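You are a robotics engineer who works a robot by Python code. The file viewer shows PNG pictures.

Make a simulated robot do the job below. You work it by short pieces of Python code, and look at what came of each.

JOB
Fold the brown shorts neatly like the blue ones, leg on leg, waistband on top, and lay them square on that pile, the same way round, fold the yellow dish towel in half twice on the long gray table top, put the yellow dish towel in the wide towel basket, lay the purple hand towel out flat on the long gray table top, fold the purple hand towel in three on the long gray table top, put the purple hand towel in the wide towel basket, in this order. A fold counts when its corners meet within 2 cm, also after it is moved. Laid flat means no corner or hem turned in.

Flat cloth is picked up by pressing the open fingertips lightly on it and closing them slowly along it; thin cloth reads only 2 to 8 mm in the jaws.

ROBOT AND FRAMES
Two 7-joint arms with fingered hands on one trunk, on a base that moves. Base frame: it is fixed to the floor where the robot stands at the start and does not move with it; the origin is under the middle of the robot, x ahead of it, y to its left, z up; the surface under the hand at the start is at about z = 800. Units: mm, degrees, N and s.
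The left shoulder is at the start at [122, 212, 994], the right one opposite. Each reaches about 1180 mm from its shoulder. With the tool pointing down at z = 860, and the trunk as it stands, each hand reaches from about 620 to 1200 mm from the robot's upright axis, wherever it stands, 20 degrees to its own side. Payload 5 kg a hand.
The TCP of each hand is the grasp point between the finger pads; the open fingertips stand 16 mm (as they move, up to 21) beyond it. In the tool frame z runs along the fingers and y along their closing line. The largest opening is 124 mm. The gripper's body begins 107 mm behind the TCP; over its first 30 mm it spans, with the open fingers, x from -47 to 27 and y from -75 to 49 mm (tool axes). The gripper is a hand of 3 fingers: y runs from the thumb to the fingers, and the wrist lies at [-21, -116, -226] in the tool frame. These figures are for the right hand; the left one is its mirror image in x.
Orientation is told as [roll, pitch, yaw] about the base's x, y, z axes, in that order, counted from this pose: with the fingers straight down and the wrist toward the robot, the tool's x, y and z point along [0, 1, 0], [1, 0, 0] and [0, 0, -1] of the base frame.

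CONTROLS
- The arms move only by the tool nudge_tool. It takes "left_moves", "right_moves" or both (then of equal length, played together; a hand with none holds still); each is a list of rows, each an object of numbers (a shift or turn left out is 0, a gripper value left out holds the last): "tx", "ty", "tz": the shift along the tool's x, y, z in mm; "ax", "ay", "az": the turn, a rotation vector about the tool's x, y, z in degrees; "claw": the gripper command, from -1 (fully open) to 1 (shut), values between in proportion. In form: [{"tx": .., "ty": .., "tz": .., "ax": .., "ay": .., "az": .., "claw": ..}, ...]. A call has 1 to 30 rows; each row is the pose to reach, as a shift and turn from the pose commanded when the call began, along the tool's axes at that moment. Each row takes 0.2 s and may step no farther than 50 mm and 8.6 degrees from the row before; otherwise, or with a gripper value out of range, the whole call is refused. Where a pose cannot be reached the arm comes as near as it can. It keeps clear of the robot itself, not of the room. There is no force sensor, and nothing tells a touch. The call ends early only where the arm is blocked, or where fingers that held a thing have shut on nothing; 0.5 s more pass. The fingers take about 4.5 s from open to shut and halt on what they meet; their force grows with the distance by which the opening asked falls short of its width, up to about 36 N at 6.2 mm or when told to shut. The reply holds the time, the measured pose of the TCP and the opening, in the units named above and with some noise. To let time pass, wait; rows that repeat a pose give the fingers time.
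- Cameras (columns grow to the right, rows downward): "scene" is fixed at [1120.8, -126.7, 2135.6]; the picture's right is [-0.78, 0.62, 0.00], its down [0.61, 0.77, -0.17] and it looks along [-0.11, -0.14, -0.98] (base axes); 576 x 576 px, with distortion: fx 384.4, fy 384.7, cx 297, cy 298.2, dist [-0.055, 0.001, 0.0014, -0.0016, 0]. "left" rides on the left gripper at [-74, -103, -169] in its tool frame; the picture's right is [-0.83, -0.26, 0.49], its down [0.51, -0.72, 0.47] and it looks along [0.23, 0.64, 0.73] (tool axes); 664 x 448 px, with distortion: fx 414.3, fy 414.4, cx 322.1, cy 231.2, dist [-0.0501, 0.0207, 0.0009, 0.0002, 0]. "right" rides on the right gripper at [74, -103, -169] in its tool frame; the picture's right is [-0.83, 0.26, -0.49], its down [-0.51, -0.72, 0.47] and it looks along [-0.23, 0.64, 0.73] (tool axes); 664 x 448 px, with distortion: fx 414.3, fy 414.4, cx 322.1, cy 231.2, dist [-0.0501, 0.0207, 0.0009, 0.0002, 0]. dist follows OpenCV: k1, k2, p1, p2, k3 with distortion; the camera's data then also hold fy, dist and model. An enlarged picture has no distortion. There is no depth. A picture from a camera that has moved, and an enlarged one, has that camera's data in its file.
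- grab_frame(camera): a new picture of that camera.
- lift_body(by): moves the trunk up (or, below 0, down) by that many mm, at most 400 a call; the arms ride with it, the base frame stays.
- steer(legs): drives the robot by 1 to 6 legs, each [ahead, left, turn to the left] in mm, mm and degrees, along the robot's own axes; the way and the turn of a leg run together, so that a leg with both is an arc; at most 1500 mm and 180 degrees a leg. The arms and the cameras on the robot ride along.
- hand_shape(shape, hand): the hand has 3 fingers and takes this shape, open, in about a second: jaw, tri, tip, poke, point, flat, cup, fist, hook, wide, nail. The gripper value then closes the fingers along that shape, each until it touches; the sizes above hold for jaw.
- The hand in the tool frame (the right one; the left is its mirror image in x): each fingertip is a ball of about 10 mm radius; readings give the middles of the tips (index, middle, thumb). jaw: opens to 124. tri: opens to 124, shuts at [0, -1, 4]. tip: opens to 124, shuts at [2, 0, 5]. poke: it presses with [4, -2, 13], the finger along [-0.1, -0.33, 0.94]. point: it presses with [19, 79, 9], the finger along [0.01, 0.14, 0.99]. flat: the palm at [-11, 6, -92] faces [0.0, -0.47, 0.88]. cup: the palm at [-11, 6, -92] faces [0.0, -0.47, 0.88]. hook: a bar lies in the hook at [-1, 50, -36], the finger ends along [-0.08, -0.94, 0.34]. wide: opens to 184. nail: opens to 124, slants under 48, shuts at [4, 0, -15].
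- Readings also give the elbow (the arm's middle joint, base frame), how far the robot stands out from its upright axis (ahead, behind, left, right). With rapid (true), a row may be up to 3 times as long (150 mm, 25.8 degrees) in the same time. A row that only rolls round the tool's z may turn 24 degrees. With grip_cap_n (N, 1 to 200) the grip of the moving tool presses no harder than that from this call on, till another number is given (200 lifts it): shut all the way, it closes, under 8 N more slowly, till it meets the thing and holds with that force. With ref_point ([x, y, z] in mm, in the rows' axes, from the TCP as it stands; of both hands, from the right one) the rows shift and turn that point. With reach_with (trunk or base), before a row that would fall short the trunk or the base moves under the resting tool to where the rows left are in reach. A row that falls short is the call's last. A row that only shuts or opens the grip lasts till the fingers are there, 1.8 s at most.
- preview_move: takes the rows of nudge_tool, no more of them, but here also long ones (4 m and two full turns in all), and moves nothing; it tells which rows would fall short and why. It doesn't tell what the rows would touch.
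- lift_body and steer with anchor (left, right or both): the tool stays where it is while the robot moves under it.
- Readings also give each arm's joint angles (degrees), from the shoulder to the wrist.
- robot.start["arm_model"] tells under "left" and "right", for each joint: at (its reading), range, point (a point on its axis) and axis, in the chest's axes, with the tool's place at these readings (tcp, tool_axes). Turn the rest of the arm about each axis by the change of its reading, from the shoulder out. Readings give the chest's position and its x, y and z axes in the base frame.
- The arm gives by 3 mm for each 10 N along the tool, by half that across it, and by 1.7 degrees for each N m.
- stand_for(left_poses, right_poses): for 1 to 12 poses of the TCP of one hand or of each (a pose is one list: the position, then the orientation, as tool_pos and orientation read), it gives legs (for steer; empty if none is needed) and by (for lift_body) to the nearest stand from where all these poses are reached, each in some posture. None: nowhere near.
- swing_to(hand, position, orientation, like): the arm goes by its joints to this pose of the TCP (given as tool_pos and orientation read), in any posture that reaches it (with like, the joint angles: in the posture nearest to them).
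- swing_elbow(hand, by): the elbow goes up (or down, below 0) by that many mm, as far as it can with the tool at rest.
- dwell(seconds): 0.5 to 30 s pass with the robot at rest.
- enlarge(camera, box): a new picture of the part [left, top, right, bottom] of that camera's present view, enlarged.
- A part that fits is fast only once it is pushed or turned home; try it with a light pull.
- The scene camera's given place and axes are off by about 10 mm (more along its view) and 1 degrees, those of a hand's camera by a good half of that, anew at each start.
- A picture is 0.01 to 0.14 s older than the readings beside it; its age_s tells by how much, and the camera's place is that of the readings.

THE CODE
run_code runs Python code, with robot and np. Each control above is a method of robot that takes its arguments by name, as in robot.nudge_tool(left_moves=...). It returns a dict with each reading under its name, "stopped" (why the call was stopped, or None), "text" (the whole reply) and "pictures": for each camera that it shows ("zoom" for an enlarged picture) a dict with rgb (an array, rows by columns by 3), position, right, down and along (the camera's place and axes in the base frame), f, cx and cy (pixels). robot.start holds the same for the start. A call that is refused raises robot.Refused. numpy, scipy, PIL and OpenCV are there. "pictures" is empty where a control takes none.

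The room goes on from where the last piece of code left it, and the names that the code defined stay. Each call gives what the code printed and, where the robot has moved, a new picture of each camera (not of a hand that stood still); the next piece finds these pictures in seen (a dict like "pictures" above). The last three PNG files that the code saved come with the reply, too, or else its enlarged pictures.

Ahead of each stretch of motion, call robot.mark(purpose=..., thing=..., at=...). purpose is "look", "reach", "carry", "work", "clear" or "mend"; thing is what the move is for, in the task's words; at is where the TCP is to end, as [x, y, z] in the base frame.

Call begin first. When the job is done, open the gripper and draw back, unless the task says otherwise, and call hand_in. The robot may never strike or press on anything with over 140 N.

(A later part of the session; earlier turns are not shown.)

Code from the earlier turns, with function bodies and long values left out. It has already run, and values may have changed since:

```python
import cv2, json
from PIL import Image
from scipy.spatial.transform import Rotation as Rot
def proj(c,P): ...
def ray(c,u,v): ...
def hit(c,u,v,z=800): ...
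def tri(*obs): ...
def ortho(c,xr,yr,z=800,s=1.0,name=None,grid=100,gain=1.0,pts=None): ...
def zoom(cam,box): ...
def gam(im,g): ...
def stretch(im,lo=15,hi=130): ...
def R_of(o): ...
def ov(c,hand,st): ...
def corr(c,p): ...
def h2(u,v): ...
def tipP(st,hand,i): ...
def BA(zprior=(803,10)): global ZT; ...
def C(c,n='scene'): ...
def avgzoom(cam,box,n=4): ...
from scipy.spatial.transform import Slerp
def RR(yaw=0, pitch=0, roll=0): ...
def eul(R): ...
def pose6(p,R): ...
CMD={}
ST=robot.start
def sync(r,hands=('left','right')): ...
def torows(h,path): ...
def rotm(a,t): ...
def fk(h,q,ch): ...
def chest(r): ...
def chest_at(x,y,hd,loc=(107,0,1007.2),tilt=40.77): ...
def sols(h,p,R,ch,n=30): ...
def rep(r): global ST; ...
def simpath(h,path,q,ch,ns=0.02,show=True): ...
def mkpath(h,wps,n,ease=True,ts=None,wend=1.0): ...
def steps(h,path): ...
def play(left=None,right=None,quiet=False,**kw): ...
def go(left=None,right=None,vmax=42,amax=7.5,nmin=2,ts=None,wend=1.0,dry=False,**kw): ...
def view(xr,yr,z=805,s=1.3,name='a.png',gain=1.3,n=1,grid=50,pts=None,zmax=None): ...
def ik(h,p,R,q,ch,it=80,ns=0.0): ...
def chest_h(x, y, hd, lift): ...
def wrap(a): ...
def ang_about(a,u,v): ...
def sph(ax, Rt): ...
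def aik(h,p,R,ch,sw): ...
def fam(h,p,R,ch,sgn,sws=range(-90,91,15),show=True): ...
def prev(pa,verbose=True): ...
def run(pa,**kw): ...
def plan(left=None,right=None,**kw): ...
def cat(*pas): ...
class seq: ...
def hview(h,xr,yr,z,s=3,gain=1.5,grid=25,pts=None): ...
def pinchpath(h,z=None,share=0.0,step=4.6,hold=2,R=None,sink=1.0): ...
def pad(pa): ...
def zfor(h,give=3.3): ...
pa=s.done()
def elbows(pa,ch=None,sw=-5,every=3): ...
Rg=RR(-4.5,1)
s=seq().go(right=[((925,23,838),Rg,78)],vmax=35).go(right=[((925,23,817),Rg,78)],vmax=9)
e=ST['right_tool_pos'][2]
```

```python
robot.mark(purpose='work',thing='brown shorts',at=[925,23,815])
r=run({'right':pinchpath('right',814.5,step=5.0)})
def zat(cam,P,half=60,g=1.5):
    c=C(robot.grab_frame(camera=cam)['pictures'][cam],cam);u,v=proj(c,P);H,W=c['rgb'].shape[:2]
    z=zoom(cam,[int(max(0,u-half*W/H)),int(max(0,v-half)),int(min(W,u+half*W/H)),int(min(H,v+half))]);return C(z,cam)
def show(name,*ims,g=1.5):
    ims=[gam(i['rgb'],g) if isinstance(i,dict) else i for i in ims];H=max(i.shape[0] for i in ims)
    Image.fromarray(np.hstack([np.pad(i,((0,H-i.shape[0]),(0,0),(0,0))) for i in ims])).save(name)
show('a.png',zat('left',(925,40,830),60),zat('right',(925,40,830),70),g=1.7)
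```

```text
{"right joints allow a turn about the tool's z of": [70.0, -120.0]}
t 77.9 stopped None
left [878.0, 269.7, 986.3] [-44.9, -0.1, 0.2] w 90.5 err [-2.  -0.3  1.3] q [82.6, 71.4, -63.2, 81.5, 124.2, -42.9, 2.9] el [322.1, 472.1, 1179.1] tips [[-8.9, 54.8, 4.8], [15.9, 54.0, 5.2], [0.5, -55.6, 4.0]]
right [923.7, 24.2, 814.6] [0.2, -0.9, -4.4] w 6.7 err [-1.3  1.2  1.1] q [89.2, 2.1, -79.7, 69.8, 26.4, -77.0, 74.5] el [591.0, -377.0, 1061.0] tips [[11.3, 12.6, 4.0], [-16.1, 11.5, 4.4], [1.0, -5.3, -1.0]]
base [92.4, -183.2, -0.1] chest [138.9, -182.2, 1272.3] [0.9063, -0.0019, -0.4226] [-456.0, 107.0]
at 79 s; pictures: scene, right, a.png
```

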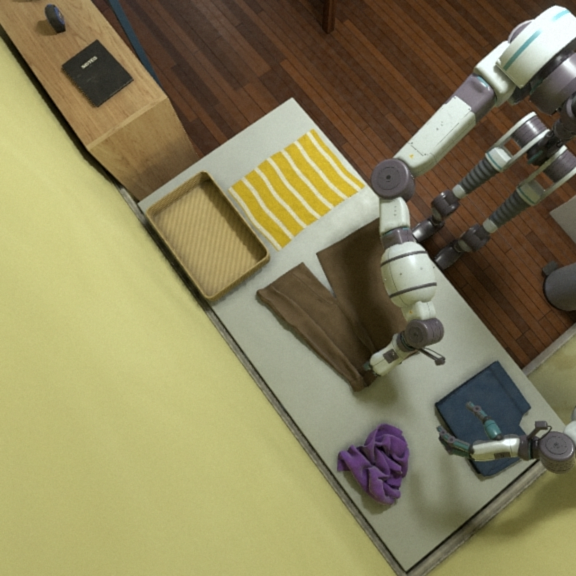

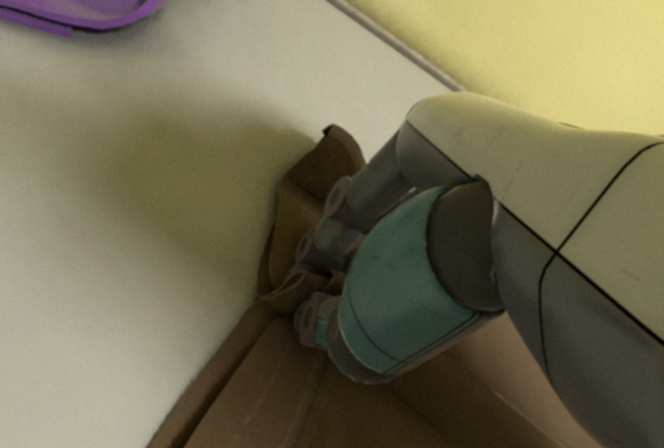

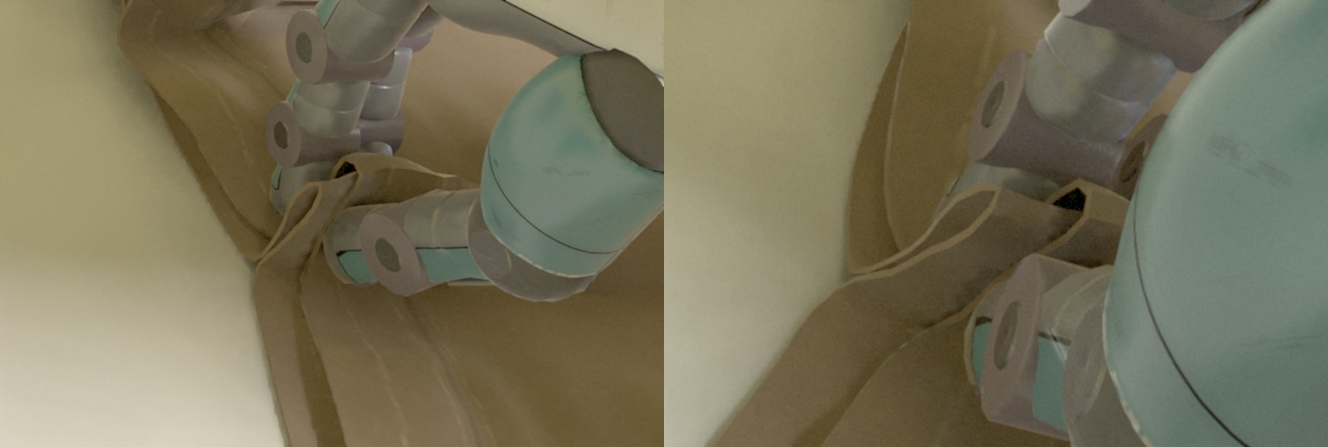

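```python
robot.mark(purpose='work',thing='brown shorts',at=[905,80,1120])
pa=plan(right=[((922,30,920),RR(-3,3,8),0),((905,80,1120),RR(0,5,25),0)],vmax=32)
r=run(pa)
Lh=C(robot.grab_frame(camera='left')['pictures']['left'],'left')
a=avgzoom('scene',[270,220,450,420],2)
show('a.png',a,gam(Lh['rgb'],1.4),g=1.6)
```

```text
{"right joints allow a turn about the tool's z of": [120.0, -150.0]}
t 81.8 stopped None
left [878.6, 270.0, 985.7] [-44.9, -0.1, 0.2] w 90.5 err [-1.4 -0.   0.7] q [84.0, 71.6, -65.0, 81.6, 124.9, -42.6, 2.6] el [323.1, 473.1, 1182.1] tips [[-8.9, 54.8, 4.8], [15.9, 54.0, 5.2], [0.5, -55.6, 4.0]]
right [906.0, 81.4, 1118.1] [24.8, -4.9, 0.1] w 4.3 err [ 1.   1.4 -1.9] q [98.5, 6.4, -63.1, 87.4, 37.8, -77.8, 77.0] el [620.9, -415.9, 1141.8] tips [[12.4, 10.9, 4.5], [-15.2, 11.4, 5.1], [-0.7, -4.9, 0.8]]
base [92.4, -183.2, -0.1] chest [140.2, -181.5, 1271.1] [0.9052, -0.0023, -0.425] [-456.0, 107.0]
at 83 s; pictures: scene, right, a.png
```

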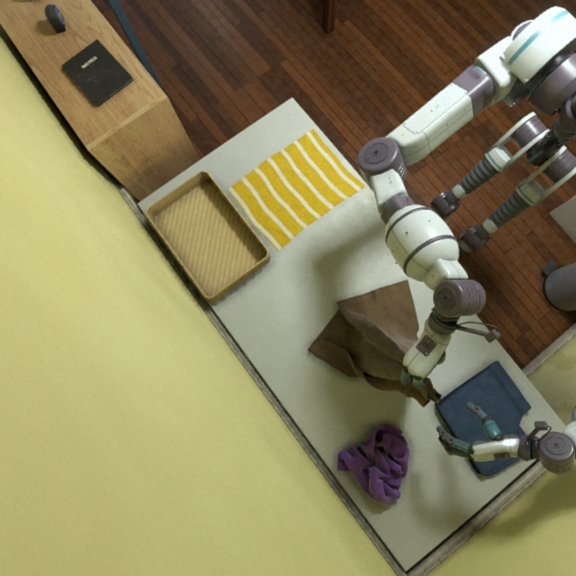

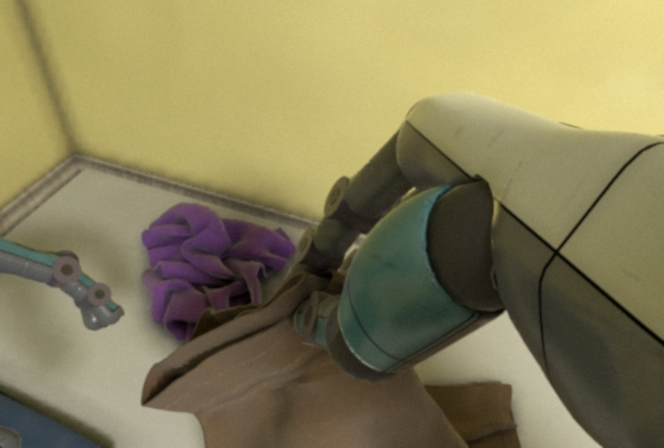

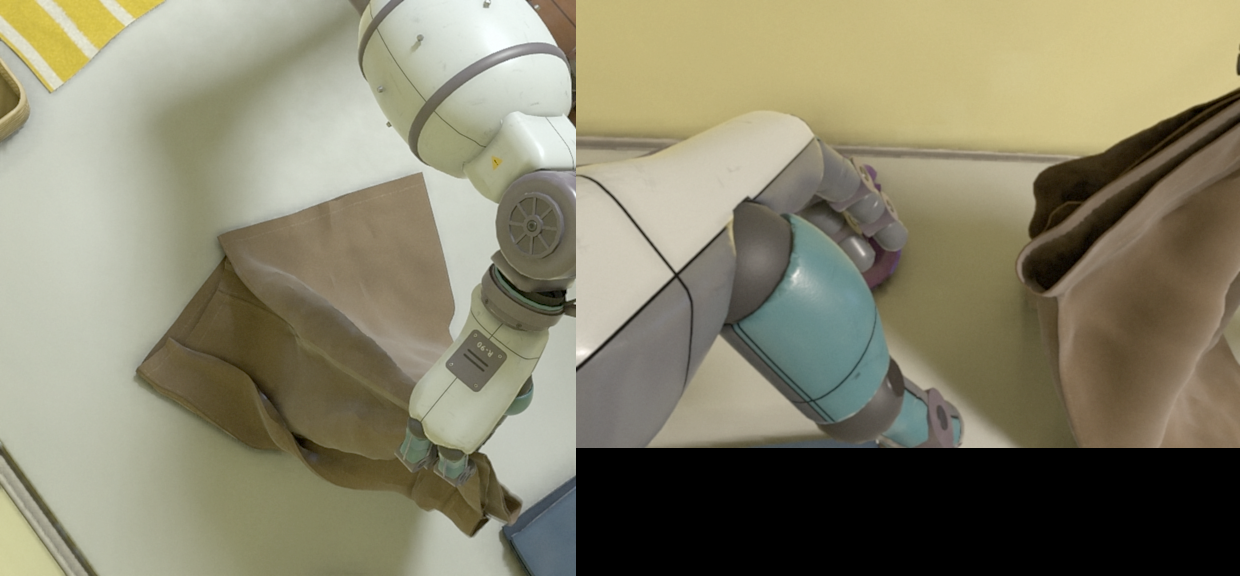

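```python
za=C(avgzoom('scene',[380,355,450,425],2));zl=C(zoom('left',[400,100,664,330]),'left');zr=C(zoom('right',[110,260,350,440]),'right')
show('a.png',za,g=1.7);show('b.png',zl,zr,g=1.9)
```

```text
at 83 s; pictures: a.png, b.png
```

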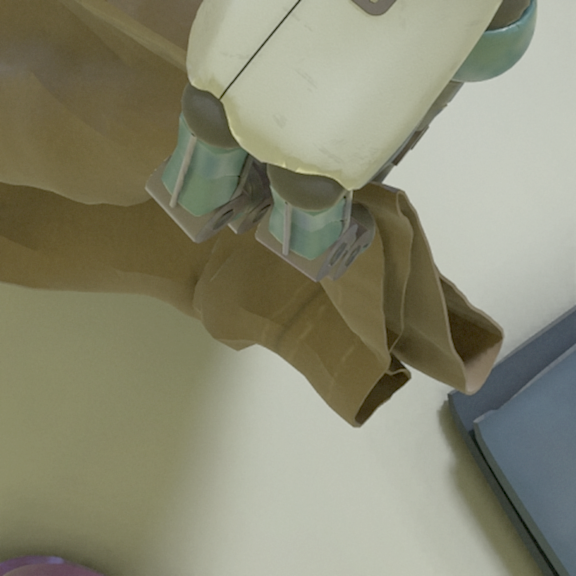

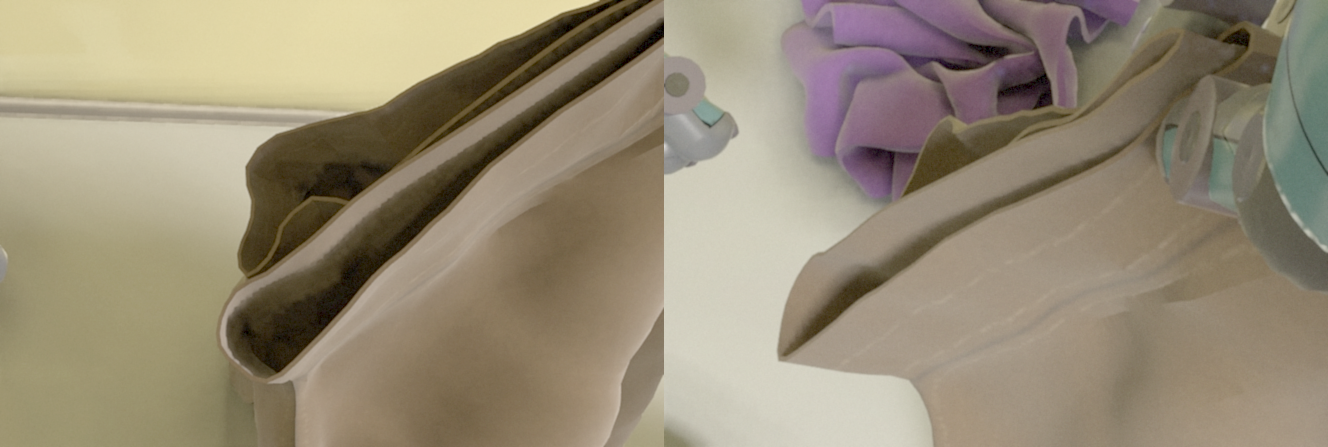

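```python
print('near corner',tri((zl,272,379),(zr,116,358)),tri((zl,272,379),(zr,116,358),(za,503,337)))
print('near band lower',tri((zl,298,378),(zr,246,378)))
print('near inner',tri((zl,222,325),(zr,150,257),(za,472,392)))
print('far outer',tri((zl,247,168),(za,357,426)), tri((zl,247,168),(za,357,426),(zr,285,118)))
print('far inner',tri((zl,245,275),(za,410,375)))
print('nip',[tipP(ST,'right',i).round() for i in range(3)])
```

```text
near corner (array([872.21, 186.2 , 997.84]), [2.7, 2.7]) (array([871.23, 186.7 , 999.04]), [3.1, 2.5, 1.2])
near band lower (array([884.69, 155.32, 976.47]), [2.6, 2.6])
near inner (array([ 894.71,  192.91, 1001.16]), [1.6, 3.6, 3.1])
far outer (array([ 936.72,  172.53, 1025.95]), [2.0, 2.0]) (array([ 938.86,  169.9 , 1025.64]), [2.6, 3.8, 3.9])
far inner (array([ 907.94,  177.24, 1004.74]), [3.0, 3.0])
nip [array([ 917.,   95., 1120.]), array([ 918.,   70., 1108.]), array([ 901.,   81., 1117.])]
at 83 s; pictures: none, as the robot has not moved
```

```python
robot.mark(purpose='reach',thing='brown shorts',at=[895,160,1005])
Rl=RR(0,0,-55)
s=seq().go(left=[((898,235,1065),Rl,86),((903,178,1080),Rl,80),((903,131,1047),Rl,70)],vmax=35)
r=run(s.done(),quiet=True)
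i1=zat('left',(903,140,1040),110)
s=seq().go(left=[((902,132,1046),Rl,14)],nmin=11)
r=run(s.done(),quiet=True)
i2=zat('left',(903,140,1040),110)
show('b.png',i1,i2,g=1.8)
rep(ST)
show('a.png',C(avgzoom('scene',[380,355,460,435],1)),zoom('right',[110,230,350,440]),g=1.7)
```

```text
{"left joints allow a turn about the tool's z of": [120.0, -160.0]}
{"left joints allow a turn about the tool's z of": [120.0, -160.0]}
t 90.4 stopped None
left [901.9, 131.8, 1046.5] [-55.0, -0.2, 0.2] w 11.3 err [-0.1 -0.2  0.5] q [88.0, 66.8, -66.5, 89.9, 121.5, -35.5, 18.4] el [360.9, 455.8, 1177.0] tips [[-8.5, 13.2, 3.2], [15.1, 12.1, 3.2], [-0.9, -8.0, 0.7]]
right [905.9, 81.2, 1117.8] [24.9, -4.8, 0.1] w 4.3 err [ 0.9  1.2 -2.2] q [98.3, 6.4, -63.2, 87.3, 37.7, -77.6, 77.0] el [620.9, -415.9, 1141.8] tips [[12.4, 10.9, 4.5], [-15.2, 11.4, 5.1], [-0.7, -4.9, 0.8]]
base [92.4, -183.2, -0.1] chest [139.7, -182.0, 1272.3] [0.9059, -0.0022, -0.4234] [-456.0, 107.0]
at 92 s; pictures: scene, left, b.png, a.png
```

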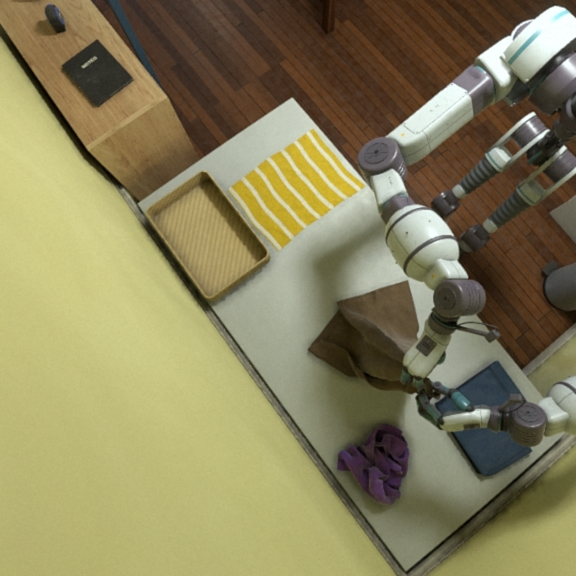

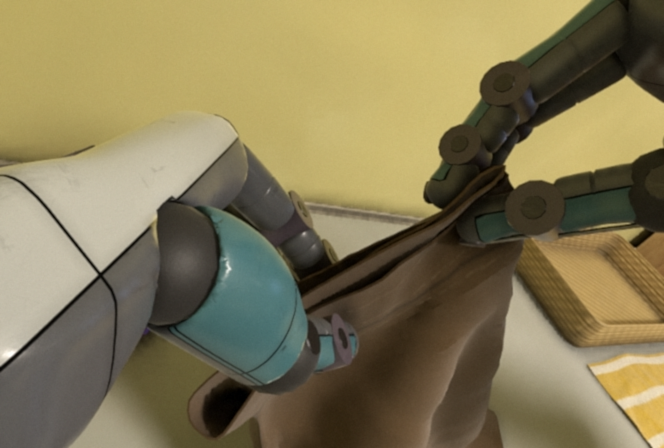

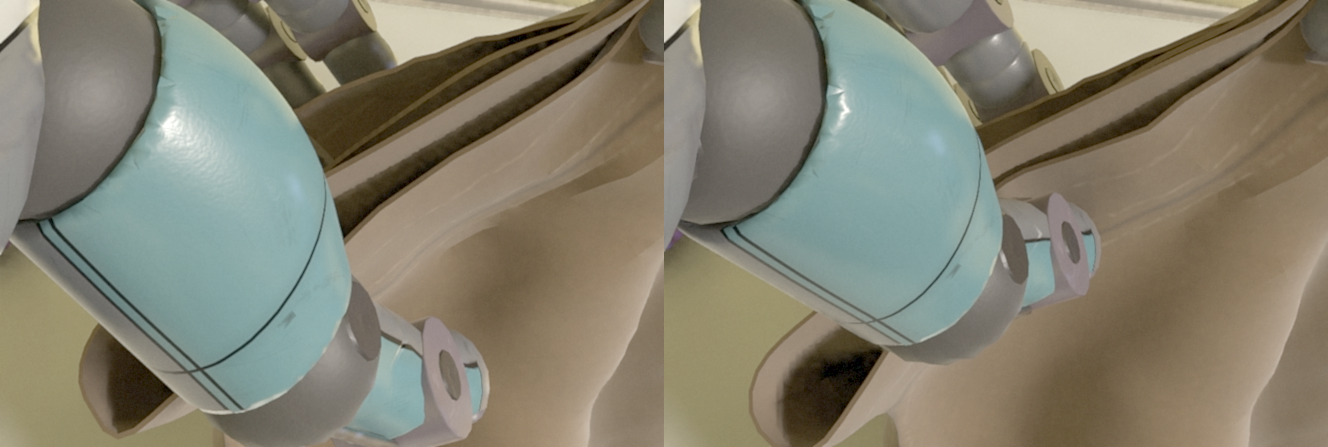

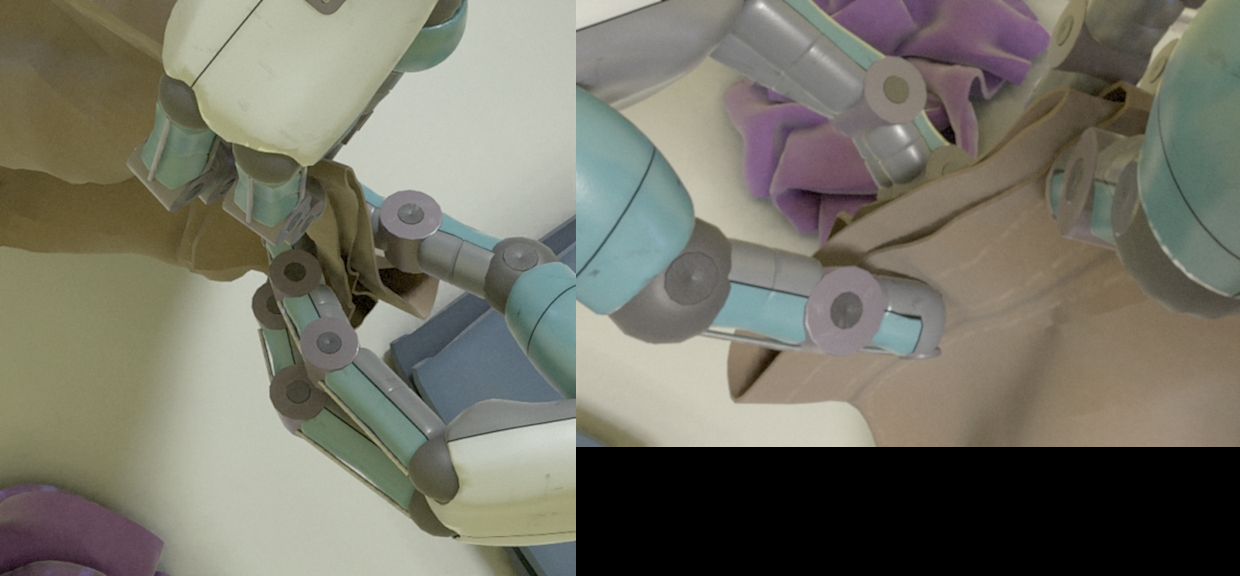

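```python
robot.mark(purpose='work',thing='brown shorts',at=[897,162,1006])
r=run(plan(left=[((897,162,1007),Rl,14)],vmax=12))
show('a.png',C(avgzoom('scene',[385,360,465,440],1)),zoom('right',[90,250,330,448]),g=1.7)
show('b.png',zoom('left',[150,200,520,448]),g=1.8)
```

```text
{"left joints allow a turn about the tool's z of": [110.0, -160.0]}
t 93.2 stopped None
left [896.6, 162.1, 1007.4] [-55.0, -0.3, 0.2] w 6.4 err [-0.4  0.1  0.4] q [82.5, 67.1, -63.5, 86.9, 126.3, -36.1, 10.3] el [350.0, 456.9, 1161.0] tips [[-8.1, 12.7, 4.4], [16.2, 12.5, 6.0], [-0.9, -13.8, 3.9]]
right [906.0, 81.4, 1117.7] [24.9, -4.8, 0.1] w 4.3 err [ 1.   1.4 -2.3] q [98.3, 6.4, -63.2, 87.3, 37.7, -77.6, 77.0] el [620.9, -415.9, 1141.8] tips [[12.4, 10.9, 4.5], [-15.2, 11.4, 5.1], [-0.7, -4.9, 0.8]]
base [92.4, -183.2, -0.1] chest [139.8, -181.8, 1272.3] [0.9059, -0.0022, -0.4235] [-456.0, 107.0]
at 93 s; pictures: scene, left, a.png, b.png
```

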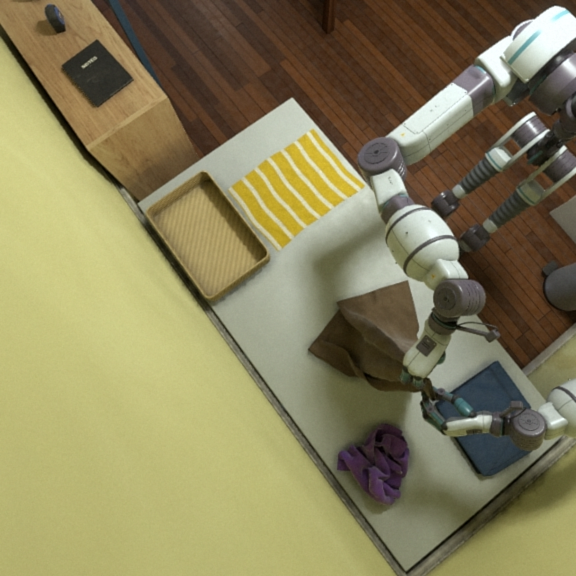

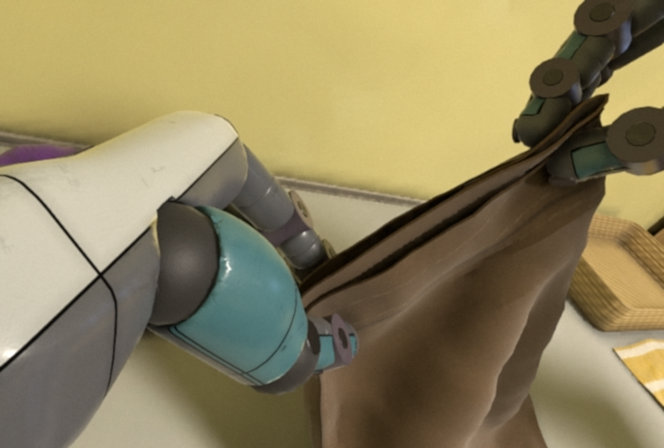

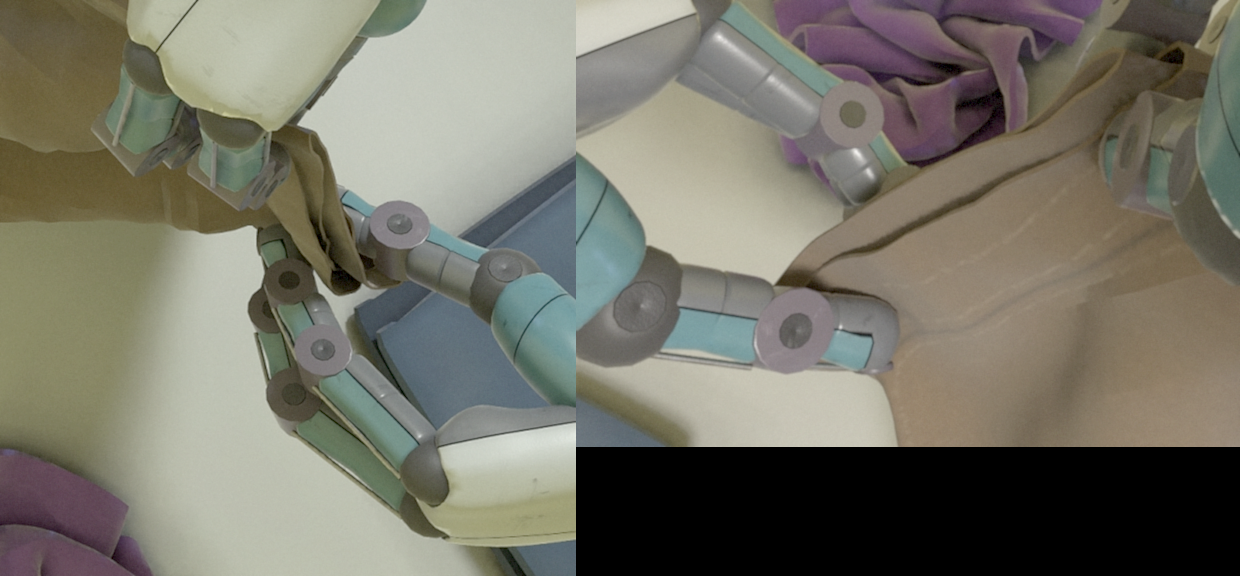

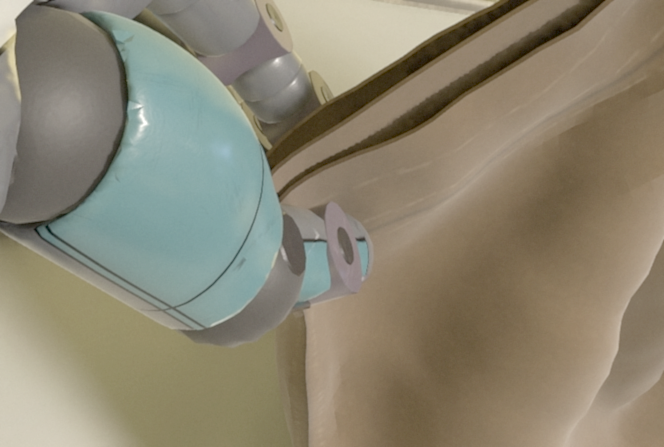

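```python
YW=-4.5;e1=np.array([np.cos(np.radians(YW)),np.sin(np.radians(YW)),0]);e2=np.array([-e1[1],e1[0],0]);O=np.array([597,253,0.])
def pair(a,z,pit,rr=60,rl=-10,db=0,dz=0,w=0):
    pr=O+a*e1+(30+db)*e2+[0,0,z];pl=O+a*e1+(164+db)*e2+[0,0,z+dz]
    RRr=RR(YW,pit,rr);RRl=RR(YW,pit,rl)
    return (pl-3*RRl[:,2],RRl,w),(pr-3*RRr[:,2],RRr,w)
key=[pair(200,1300,15,db=-130),pair(30,1300,15),pair(120,1230,15),pair(275,1075,15),pair(160,985,25,55),pair(37,850,38,45)]
for bx,by in [(92,-183),(92,-240),(40,-240)]:
    c=chest_h(bx,by,0,270);print('base',bx,by)
    for i,h in enumerate(('left','right')):
        for k in key:
            f=fam(h,k[i][0],k[i][1],c,-1,[-8],False)
            print('  ',h,k[i][0].round(),(f[0][1].round(),int(f[0][2]),f[0][3].round()) if f else None)
```

```text
base 92 -183
   left [ 798.  272. 1303.] (array([-15., 100.,  61., 106.,  93., -56.,  25.]), 38, array([ 244.,  495., 1339.]))
   left [ 639.  415. 1303.] (array([ 90., 108., -45., 108., 113., -56.,   1.]), 36, array([  57.,  492., 1339.]))
   left [ 729.  408. 1233.] (array([ 90.,  97., -49., 104., 103., -52.,   4.]), 40, array([ 138.,  507., 1300.]))
   left [ 883.  395. 1078.] (array([ 86.,  78., -56.,  88.,  92., -43.,   2.]), 56, array([ 279.,  491., 1220.]))
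   left [768. 405. 988.] (array([ -3.,  74.,  26., 103.,  90., -28.,  -5.]), 40, array([ 134.,  494., 1149.]))
   left [645. 414. 852.] (array([-19.,  54.,  30., 105., 137., -17., -72.]), 27, array([  -2.,  429., 1053.]))
   right [ 788.  135. 1301.] (array([115.,  16., -77., 109.,  28., -58., 126.]), 34, array([ 629., -493., 1269.]))
   right [ 629.  278. 1301.] (array([115.,  -5., -77., 111.,  21., -79., 134.]), 18, array([ 633., -321., 1269.]))
   right [ 718.  271. 1231.] (array([111.,  -0., -83., 104.,  16., -66., 134.]), 22, array([ 636., -357., 1232.]))
   right [ 873.  259. 1076.] (array([102.,   1., -90.,  83.,   5., -43., 137.]), 24, array([ 627., -368., 1159.]))
   right [758. 268. 987.] (array([ 96.,  -1., -99.,  94., -13., -59., 141.]), 22, array([ 609., -355., 1102.]))
   right [635. 278. 852.] (array([  87.,   -9., -114.,   92.,  -28.,  -80.,  139.]), 13, array([ 564., -286., 1030.]))
base 92 -240
   left [ 798.  272. 1303.] (array([ -4.,  99.,  49., 101.,  98., -55.,  16.]), 43, array([ 227.,  441., 1340.]))
   left [ 639.  415. 1303.] (array([ 89., 108., -45., 100., 118., -58.,  -7.]), 39, array([  60.,  435., 1340.]))
   left [ 729.  408. 1233.] (array([ 88.,  97., -48.,  96., 109., -53.,  -5.]), 47, array([ 138.,  450., 1301.]))
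   left [ 883.  395. 1078.] (array([ 88.,  78., -57.,  80., 100., -44.,  -9.]), 63, array([ 280.,  434., 1224.]))
   left [768. 405. 988.] (array([ -3.,  75.,  27.,  96., 103., -30., -20.]), 48, array([ 135.,  438., 1152.]))
   left [645. 414. 852.] (array([-18.,  56.,  32.,  97., 143., -23., -77.]), 20, array([   9.,  378., 1057.]))
   right [ 788.  135. 1301.] (array([115.,   9., -78., 104.,  26., -59., 127.]), 32, array([ 637., -493., 1271.]))
   right [ 629.  278. 1301.] (array([115., -11., -78., 103.,  19., -77., 134.]), 11, array([ 622., -325., 1271.]))
   right [ 718.  271. 1231.] (array([111.,  -7., -83.,  96.,  15., -65., 134.]), 16, array([ 629., -359., 1235.]))
   right [ 873.  259. 1076.] (array([103.,  -6., -90.,  75.,   5., -42., 137.]), 17, array([ 620., -367., 1162.]))
   right [758. 268. 987.] (array([ 96.,  -7., -99.,  86., -12., -58., 142.]), 15, array([ 602., -354., 1106.]))
   right [635. 278. 852.] (array([  86.,  -16., -114.,   83.,  -26.,  -78.,  140.]), 7, array([ 548., -289., 1034.]))
base 40 -240
   left [ 798.  272. 1303.] (array([-27., 103.,  72.,  94.,  97., -55.,  15.]), 38, array([ 225.,  430., 1341.]))
   left [ 639.  415. 1303.] (array([ 77., 103., -33.,  96., 115., -57.,  -6.]), 44, array([  59.,  443., 1341.]))
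   left [ 729.  408. 1233.] (array([ 33.,  94.,   7.,  90., 108., -53.,  -5.]), 53, array([ 138.,  449., 1303.]))
   left [ 883.  395. 1078.] (array([ 99.,  72., -68.,  71., 102., -44., -12.]), 61, array([ 281.,  417., 1228.]))
   left [768. 405. 988.] (array([ 21.,  77.,   3.,  90., 104., -29., -20.]), 54, array([ 136.,  438., 1155.]))
   left [645. 414. 852.] (array([-10.,  60.,  24.,  93., 145., -21., -77.]), 19, array([   6.,  394., 1059.]))
   right [ 788.  135. 1301.] (array([115.,   9., -78.,  97.,  28., -53., 123.]), 31, array([ 585., -491., 1273.]))
   right [ 629.  278. 1301.] (array([115.,  -9., -78.,  98.,  21., -71., 132.]), 13, array([ 574., -340., 1273.]))
   right [ 718.  271. 1231.] (array([111.,  -6., -83.,  90.,  17., -59., 132.]), 16, array([ 578., -363., 1237.]))
   right [ 873.  259. 1076.] (array([103.,  -8., -90.,  66.,   8., -34., 135.]), 15, array([ 566., -350., 1167.]))
   right [758. 268. 987.] (array([ 96.,  -8., -97.,  79., -12., -52., 141.]), 15, array([ 550., -352., 1110.]))
   right [635. 278. 852.] (array([  87.,  -15., -111.,   79.,  -26.,  -72.,  140.]), 8, array([ 500., -298., 1036.]))
at 93 s; pictures: none, as the robot has not moved
```

```python
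robot.mark(purpose='work',thing='brown shorts',at=[800,270,1303])
r=run(plan(left=[((897,162,1007),Rl,0)],nmin=4),quiet=True);print(r['left_grip_width'],r['left_fingertips'])
r=robot.steer(legs=[[0,-55,5]]);sync(r);rep(r)
def nip(h): return CMD[h][0]+3*CMD[h][1][:,2]
print(nip('left'),nip('right'),np.linalg.norm(nip('left')-nip('right')))
def pairmove(tl,tr,n,mid=None):
    """move both nips keeping their distance; tl,tr=(p,R,w)"""
    a0,b0=nip('left'),nip('right');a1=tl[0]+3*tl[1][:,2];b1=tr[0]+3*tr[1][:,2]
    d0=a0-b0;d1=a1-b1;l0,l1=np.linalg.norm(d0),np.linalg.norm(d1)
    ax=np.cross(d0,d1);an=np.arctan2(np.linalg.norm(ax),d0@d1);ax/=np.linalg.norm(ax)+1e-9
    out={'left':[],'right':[]};u=np.arange(1,n+1)/n;ss=0.45*u+0.55*(3*u**2-2*u**3)
    for s in ss:
        c=(a0+b0)/2*(1-s)+(a1+b1)/2*s+(0 if mid is None else np.array(mid)*4*s*(1-s))
        d=rotm(ax,an*s)@d0/l0*(l0*(1-s)+l1*s)
        for h,t,sg in (('left',tl,1),('right',tr,-1)):
            R=Slerp([0,1],Rot.from_matrix([CMD[h][1],t[1]]))(min(s,1)).as_matrix()
            out[h].append((c+sg*d/2-3*R[:,2],R,t[2]))
    return out
tl,tr=pair(200,1305,12,db=-115)
pa=pairmove(tl,tr,15,mid=(15,-10,0));print([steps(h,pa[h]) for h in pa]);elbows(pa)
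r=run(pa)
show('a.png',C(avgzoom('scene',[340,300,500,460],2)),g=1.7)
```

```text
{"left joints allow a turn about the tool's z of": [110.0, -160.0]}
5.2 [[-4.1, 11.9, 4.7], [16.2, 10.1, 3.9], [2.3, -10.2, 1.7]]
t 97.2 stopped None
left [866.6, 175.4, 1007.2] [-55.0, -0.3, 5.1] w 1.3 err [0. 0. 0.] q [82.5, 67.1, -63.6, 86.9, 126.3, -36.1, 10.3] el [295.7, 422.0, 1161.0] tips [[-8.0, 12.1, 5.6], [17.4, 8.8, 3.7], [0.4, -8.7, 2.0]]
right [882.5, 95.9, 1117.1] [24.9, -4.9, 5.0] w 0.5 err [0. 0. 0.] q [98.3, 6.4, -63.2, 87.4, 37.7, -77.6, 77.0] el [641.0, -425.1, 1141.0] tips [[12.9, 9.9, 5.1], [-17.0, 10.6, 5.2], [-1.2, -4.7, 1.2]]
base [96.2, -237.2, 5.0] chest [142.3, -232.2, 1272.2] [0.9027, 0.076, -0.4235] [-456.0, 107.0]
[ 866.83  172.95 1005.48] [ 882.62   97.18 1114.39] 133.61329202313195
[(np.float64(28.094734560250775), np.float64(3.9367585107039944)), (np.float64(18.60386592103193), np.float64(3.0264046459032845))]
left (margin, elbow y) [(39, 425), (47, 433), (51, 440), (38, 443), (36, 442), (41, 441)]
right (margin, elbow y) [(34, -462), (36, -480), (38, -495), (38, -498), (37, -488), (36, -480)]
{"left joints allow a turn about the tool's z of": [100.0, -170.0], "right joints allow a turn about the tool's z of": [100.0, -360.0]}
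t 101.5 stopped None
left [799.8, 286.0, 1307.4] [-10.4, -11.9, -4.2] w 1.1 err [ 0.1 -0.7 -0.5] q [114.3, 73.6, -60.0, 95.5, 90.6, -69.4, 15.9] el [268.9, 442.0, 1280.0] tips [[-8.0, 12.1, 5.6], [17.1, 7.8, 4.3], [0.4, -8.7, 2.0]]
right [789.3, 149.4, 1307.1] [60.0, -11.7, -4.2] w 0.0 err [ 0.1 -0.6  0.6] q [93.4, 2.7, -52.6, 104.6, 21.3, -72.8, 101.6] el [629.1, -399.1, 1107.9] tips [[11.0, 9.8, 4.9], [-15.2, 10.6, 4.7], [-1.2, -4.7, 1.2]]
base [96.2, -237.2, 5.0] chest [142.4, -232.6, 1272.5] [0.9029, 0.0761, -0.4231] [-456.0, 107.0]
at 102 s; pictures: scene, right, left, a.png
```

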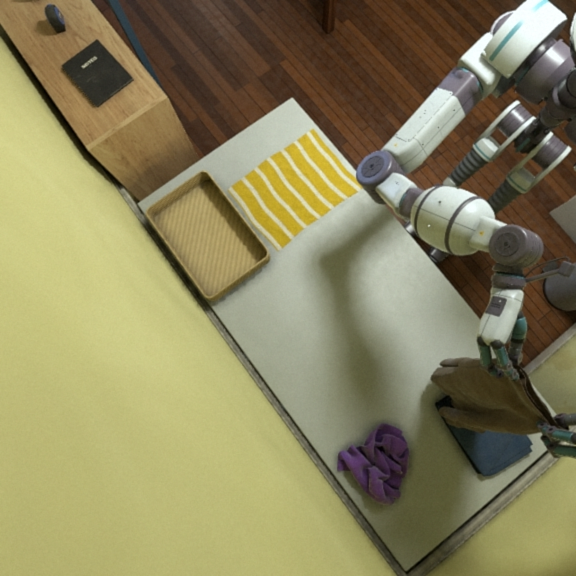

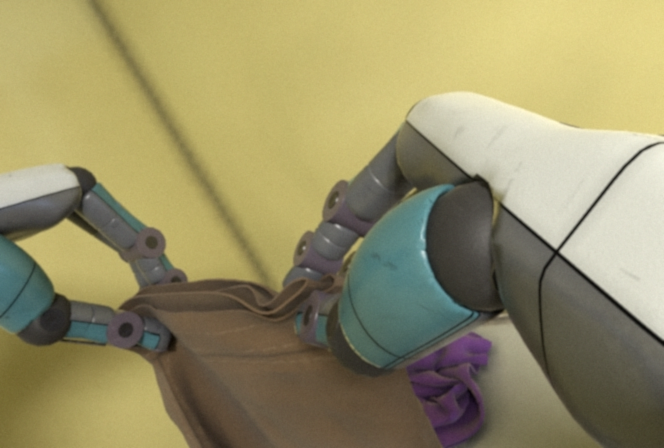

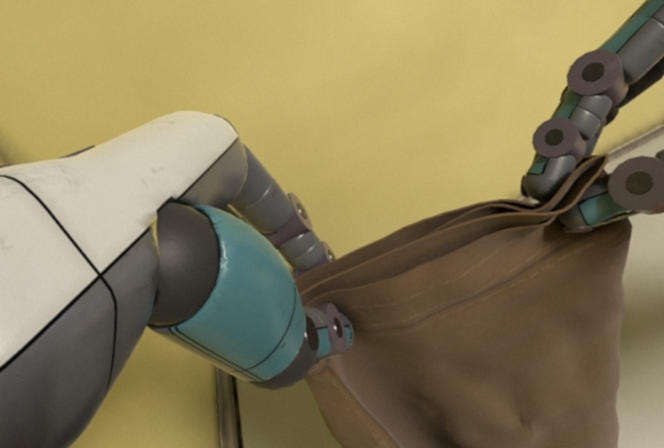

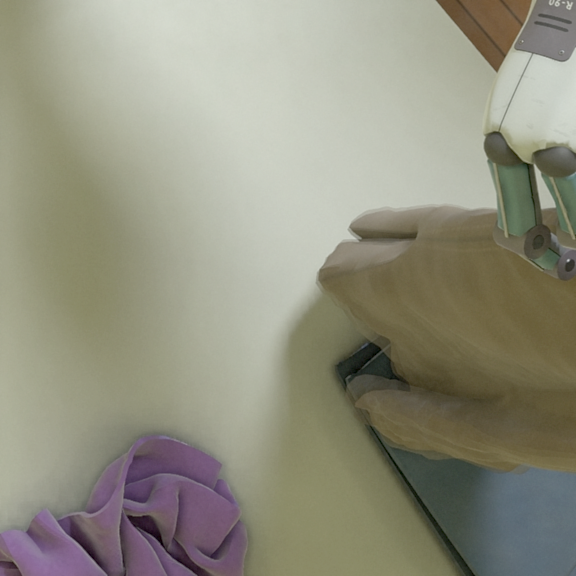

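```python
zz=C(zoom('scene',[410,330,576,470]))
show('a.png',cv2.resize(gam(zz['rgb'],1.9),None,fx=1.6,fy=1.6,interpolation=cv2.INTER_CUBIC))
# view on the hanging plane
ys=np.arange(480,0,-0.7);zs=np.arange(1350,800,-0.7);Y,Z=np.meshgrid(ys,zs);P=np.stack([np.full_like(Y,795),Y,Z],-1)
uv=proj(zz,P).astype(np.float32);im=gam(cv2.remap(zz['rgb'],uv[...,0],uv[...,1],cv2.INTER_CUBIC),1.9).copy()
for y in range(0,480,50): cv2.putText(im,str(y),(int((480-y)/.7),12),0,.4,(255,0,0),1)
for z in range(850,1350,50): cv2.putText(im,str(z),(0,int((1350-z)/.7)),0,.4,(255,0,0),1)
show('b.png',im)
```

```text
at 104 s; pictures: a.png, b.png
```

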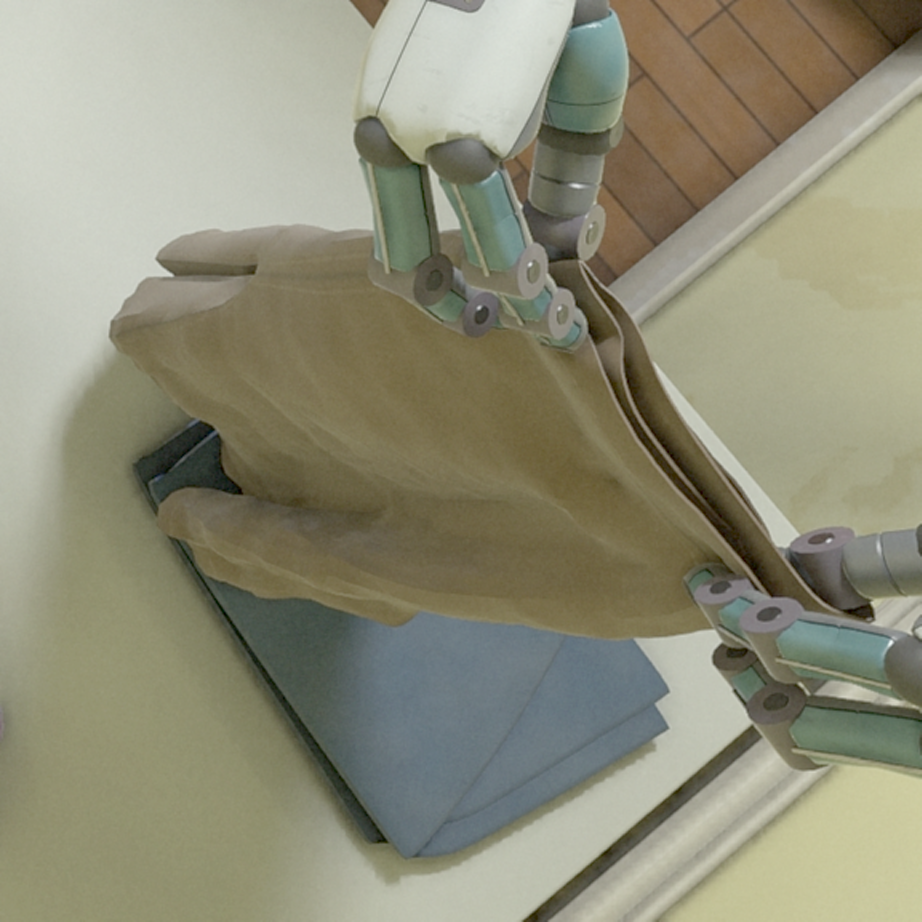

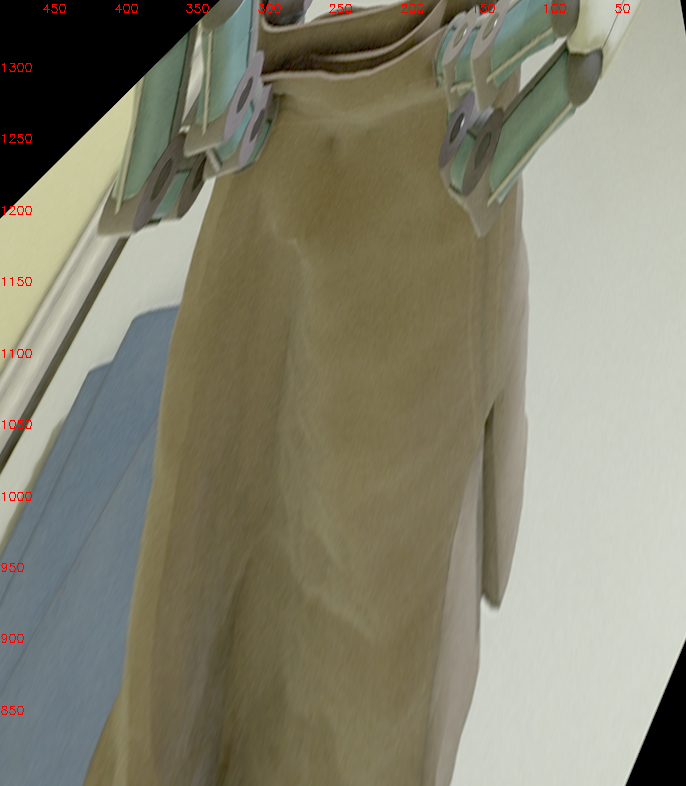

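```python
def gop(s,keys,**kw): return s.go(left=[k[0] for k in keys],right=[k[1] for k in keys],**kw)
s=seq();gop(s,[pair(40,1312,8,db=-35),pair(-115,1290,3,db=-5),pair(-125,1120,3,db=-5),pair(-80,950,3,db=-3)],vmax=38)
n1=len(s.pa['left'])
gop(s,[pair(90,915,0),pair(270,945,5),pair(345,985,10),pair(375,1025,12)],vmax=26)
pa=s.done();print(n1,len(pa['left']));elbows(pa)
prev({h:p[:n1] for h,p in pa.items()});prev(pa)
```

```text
29 54
left (margin, elbow y) [(42, 442), (44, 446), (45, 447), (42, 440), (34, 418), (32, 410), (31, 411), (29, 411), (30, 414), (30, 418), (31, 427), (39, 440), (46, 449), (54, 448), (63, 438), (66, 421), (62, 404), (57, 392), (56, 387)]
right (margin, elbow y) [(35, -472), (31, -438), (26, -392), (19, -340), (11, -273), (8, -251), (8, -253), (9, -259), (11, -272), (9, -284), (9, -299), (10, -322), (12, -343), (15, -358), (20, -362), (21, -357), (20, -348), (19, -341), (19, -339)]
29 rows: every row is in reach
54 rows: every row is in reach
at 104 s; pictures: scene
```

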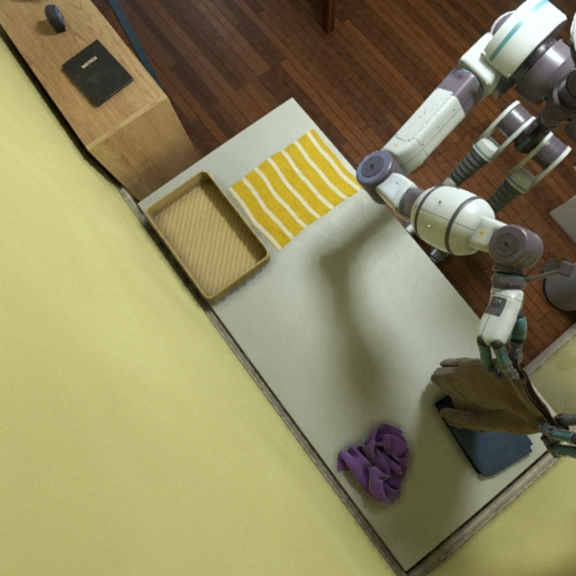

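```python
robot.mark(purpose='carry',thing='brown shorts',at=[975,254,1025])
r=run({h:p[:n1] for h,p in pa.items()})
i1=zoom('scene',[440,320,576,480])
r=run({h:p[n1:] for h,p in pa.items()})
v=view((530,1080),(150,620),z=825,s=1.8,gain=1.6)
show('b.png',i1,zoom('scene',[400,340,560,500]),g=1.7)
```

```text
{"left joints allow a turn about the tool's z of": [170.0, -160.0], "right joints allow a turn about the tool's z of": [90.0, -220.0]}
t 109.8 stopped None
left [529.8, 420.0, 952.4] [-10.0, -3.0, -4.5] w 1.0 err [ 0.  -0.3 -0.6] q [110.7, 109.1, -99.4, 110.6, 107.0, -39.3, -15.9] el [-19.1, 430.9, 1267.0] tips [[-8.0, 12.1, 5.6], [17.1, 7.8, 4.3], [0.4, -8.7, 2.0]]
right [519.3, 283.4, 952.0] [59.8, -3.1, -4.4] w 0.0 err [ 0.2 -0.2  0.5] q [75.5, -6.5, -91.6, 106.2, -11.4, -77.0, 138.3] el [531.8, -322.0, 963.1] tips [[11.0, 9.8, 4.9], [-15.2, 10.6, 4.7], [-1.2, -4.7, 1.2]]
base [96.2, -237.2, 5.0] chest [142.6, -232.4, 1272.1] [0.9025, 0.0761, -0.4239] [-456.0, 107.0]
{"left joints allow a turn about the tool's z of": [40.0, -130.0], "right joints allow a turn about the tool's z of": [90.0, -80.0]}
t 115.9 stopped None
left [982.1, 387.0, 1028.0] [-10.2, -11.8, -4.6] w 0.8 err [-1.  -0.6  0.1] q [112.3, 57.8, -91.7, 57.9, 114.7, -40.3, -18.7] el [393.0, 388.0, 1249.2] tips [[-8.0, 12.1, 5.6], [16.5, 7.5, 4.2], [-0.4, -8.5, 1.9]]
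right [972.4, 250.6, 1026.7] [59.6, -11.8, -4.2] w 0.0 err [-0.3 -0.3  0.2] q [97.8, -3.5, -83.8, 59.9, 10.6, -29.0, 126.6] el [625.9, -340.1, 1127.0] tips [[11.0, 9.8, 4.9], [-15.2, 10.6, 4.7], [-1.2, -4.7, 1.2]]
base [96.2, -237.2, 5.0] chest [142.1, -232.6, 1272.3] [0.9028, 0.0761, -0.4232] [-456.0, 107.0]
at 116 s; pictures: scene, right, left, a.png, b.png
```

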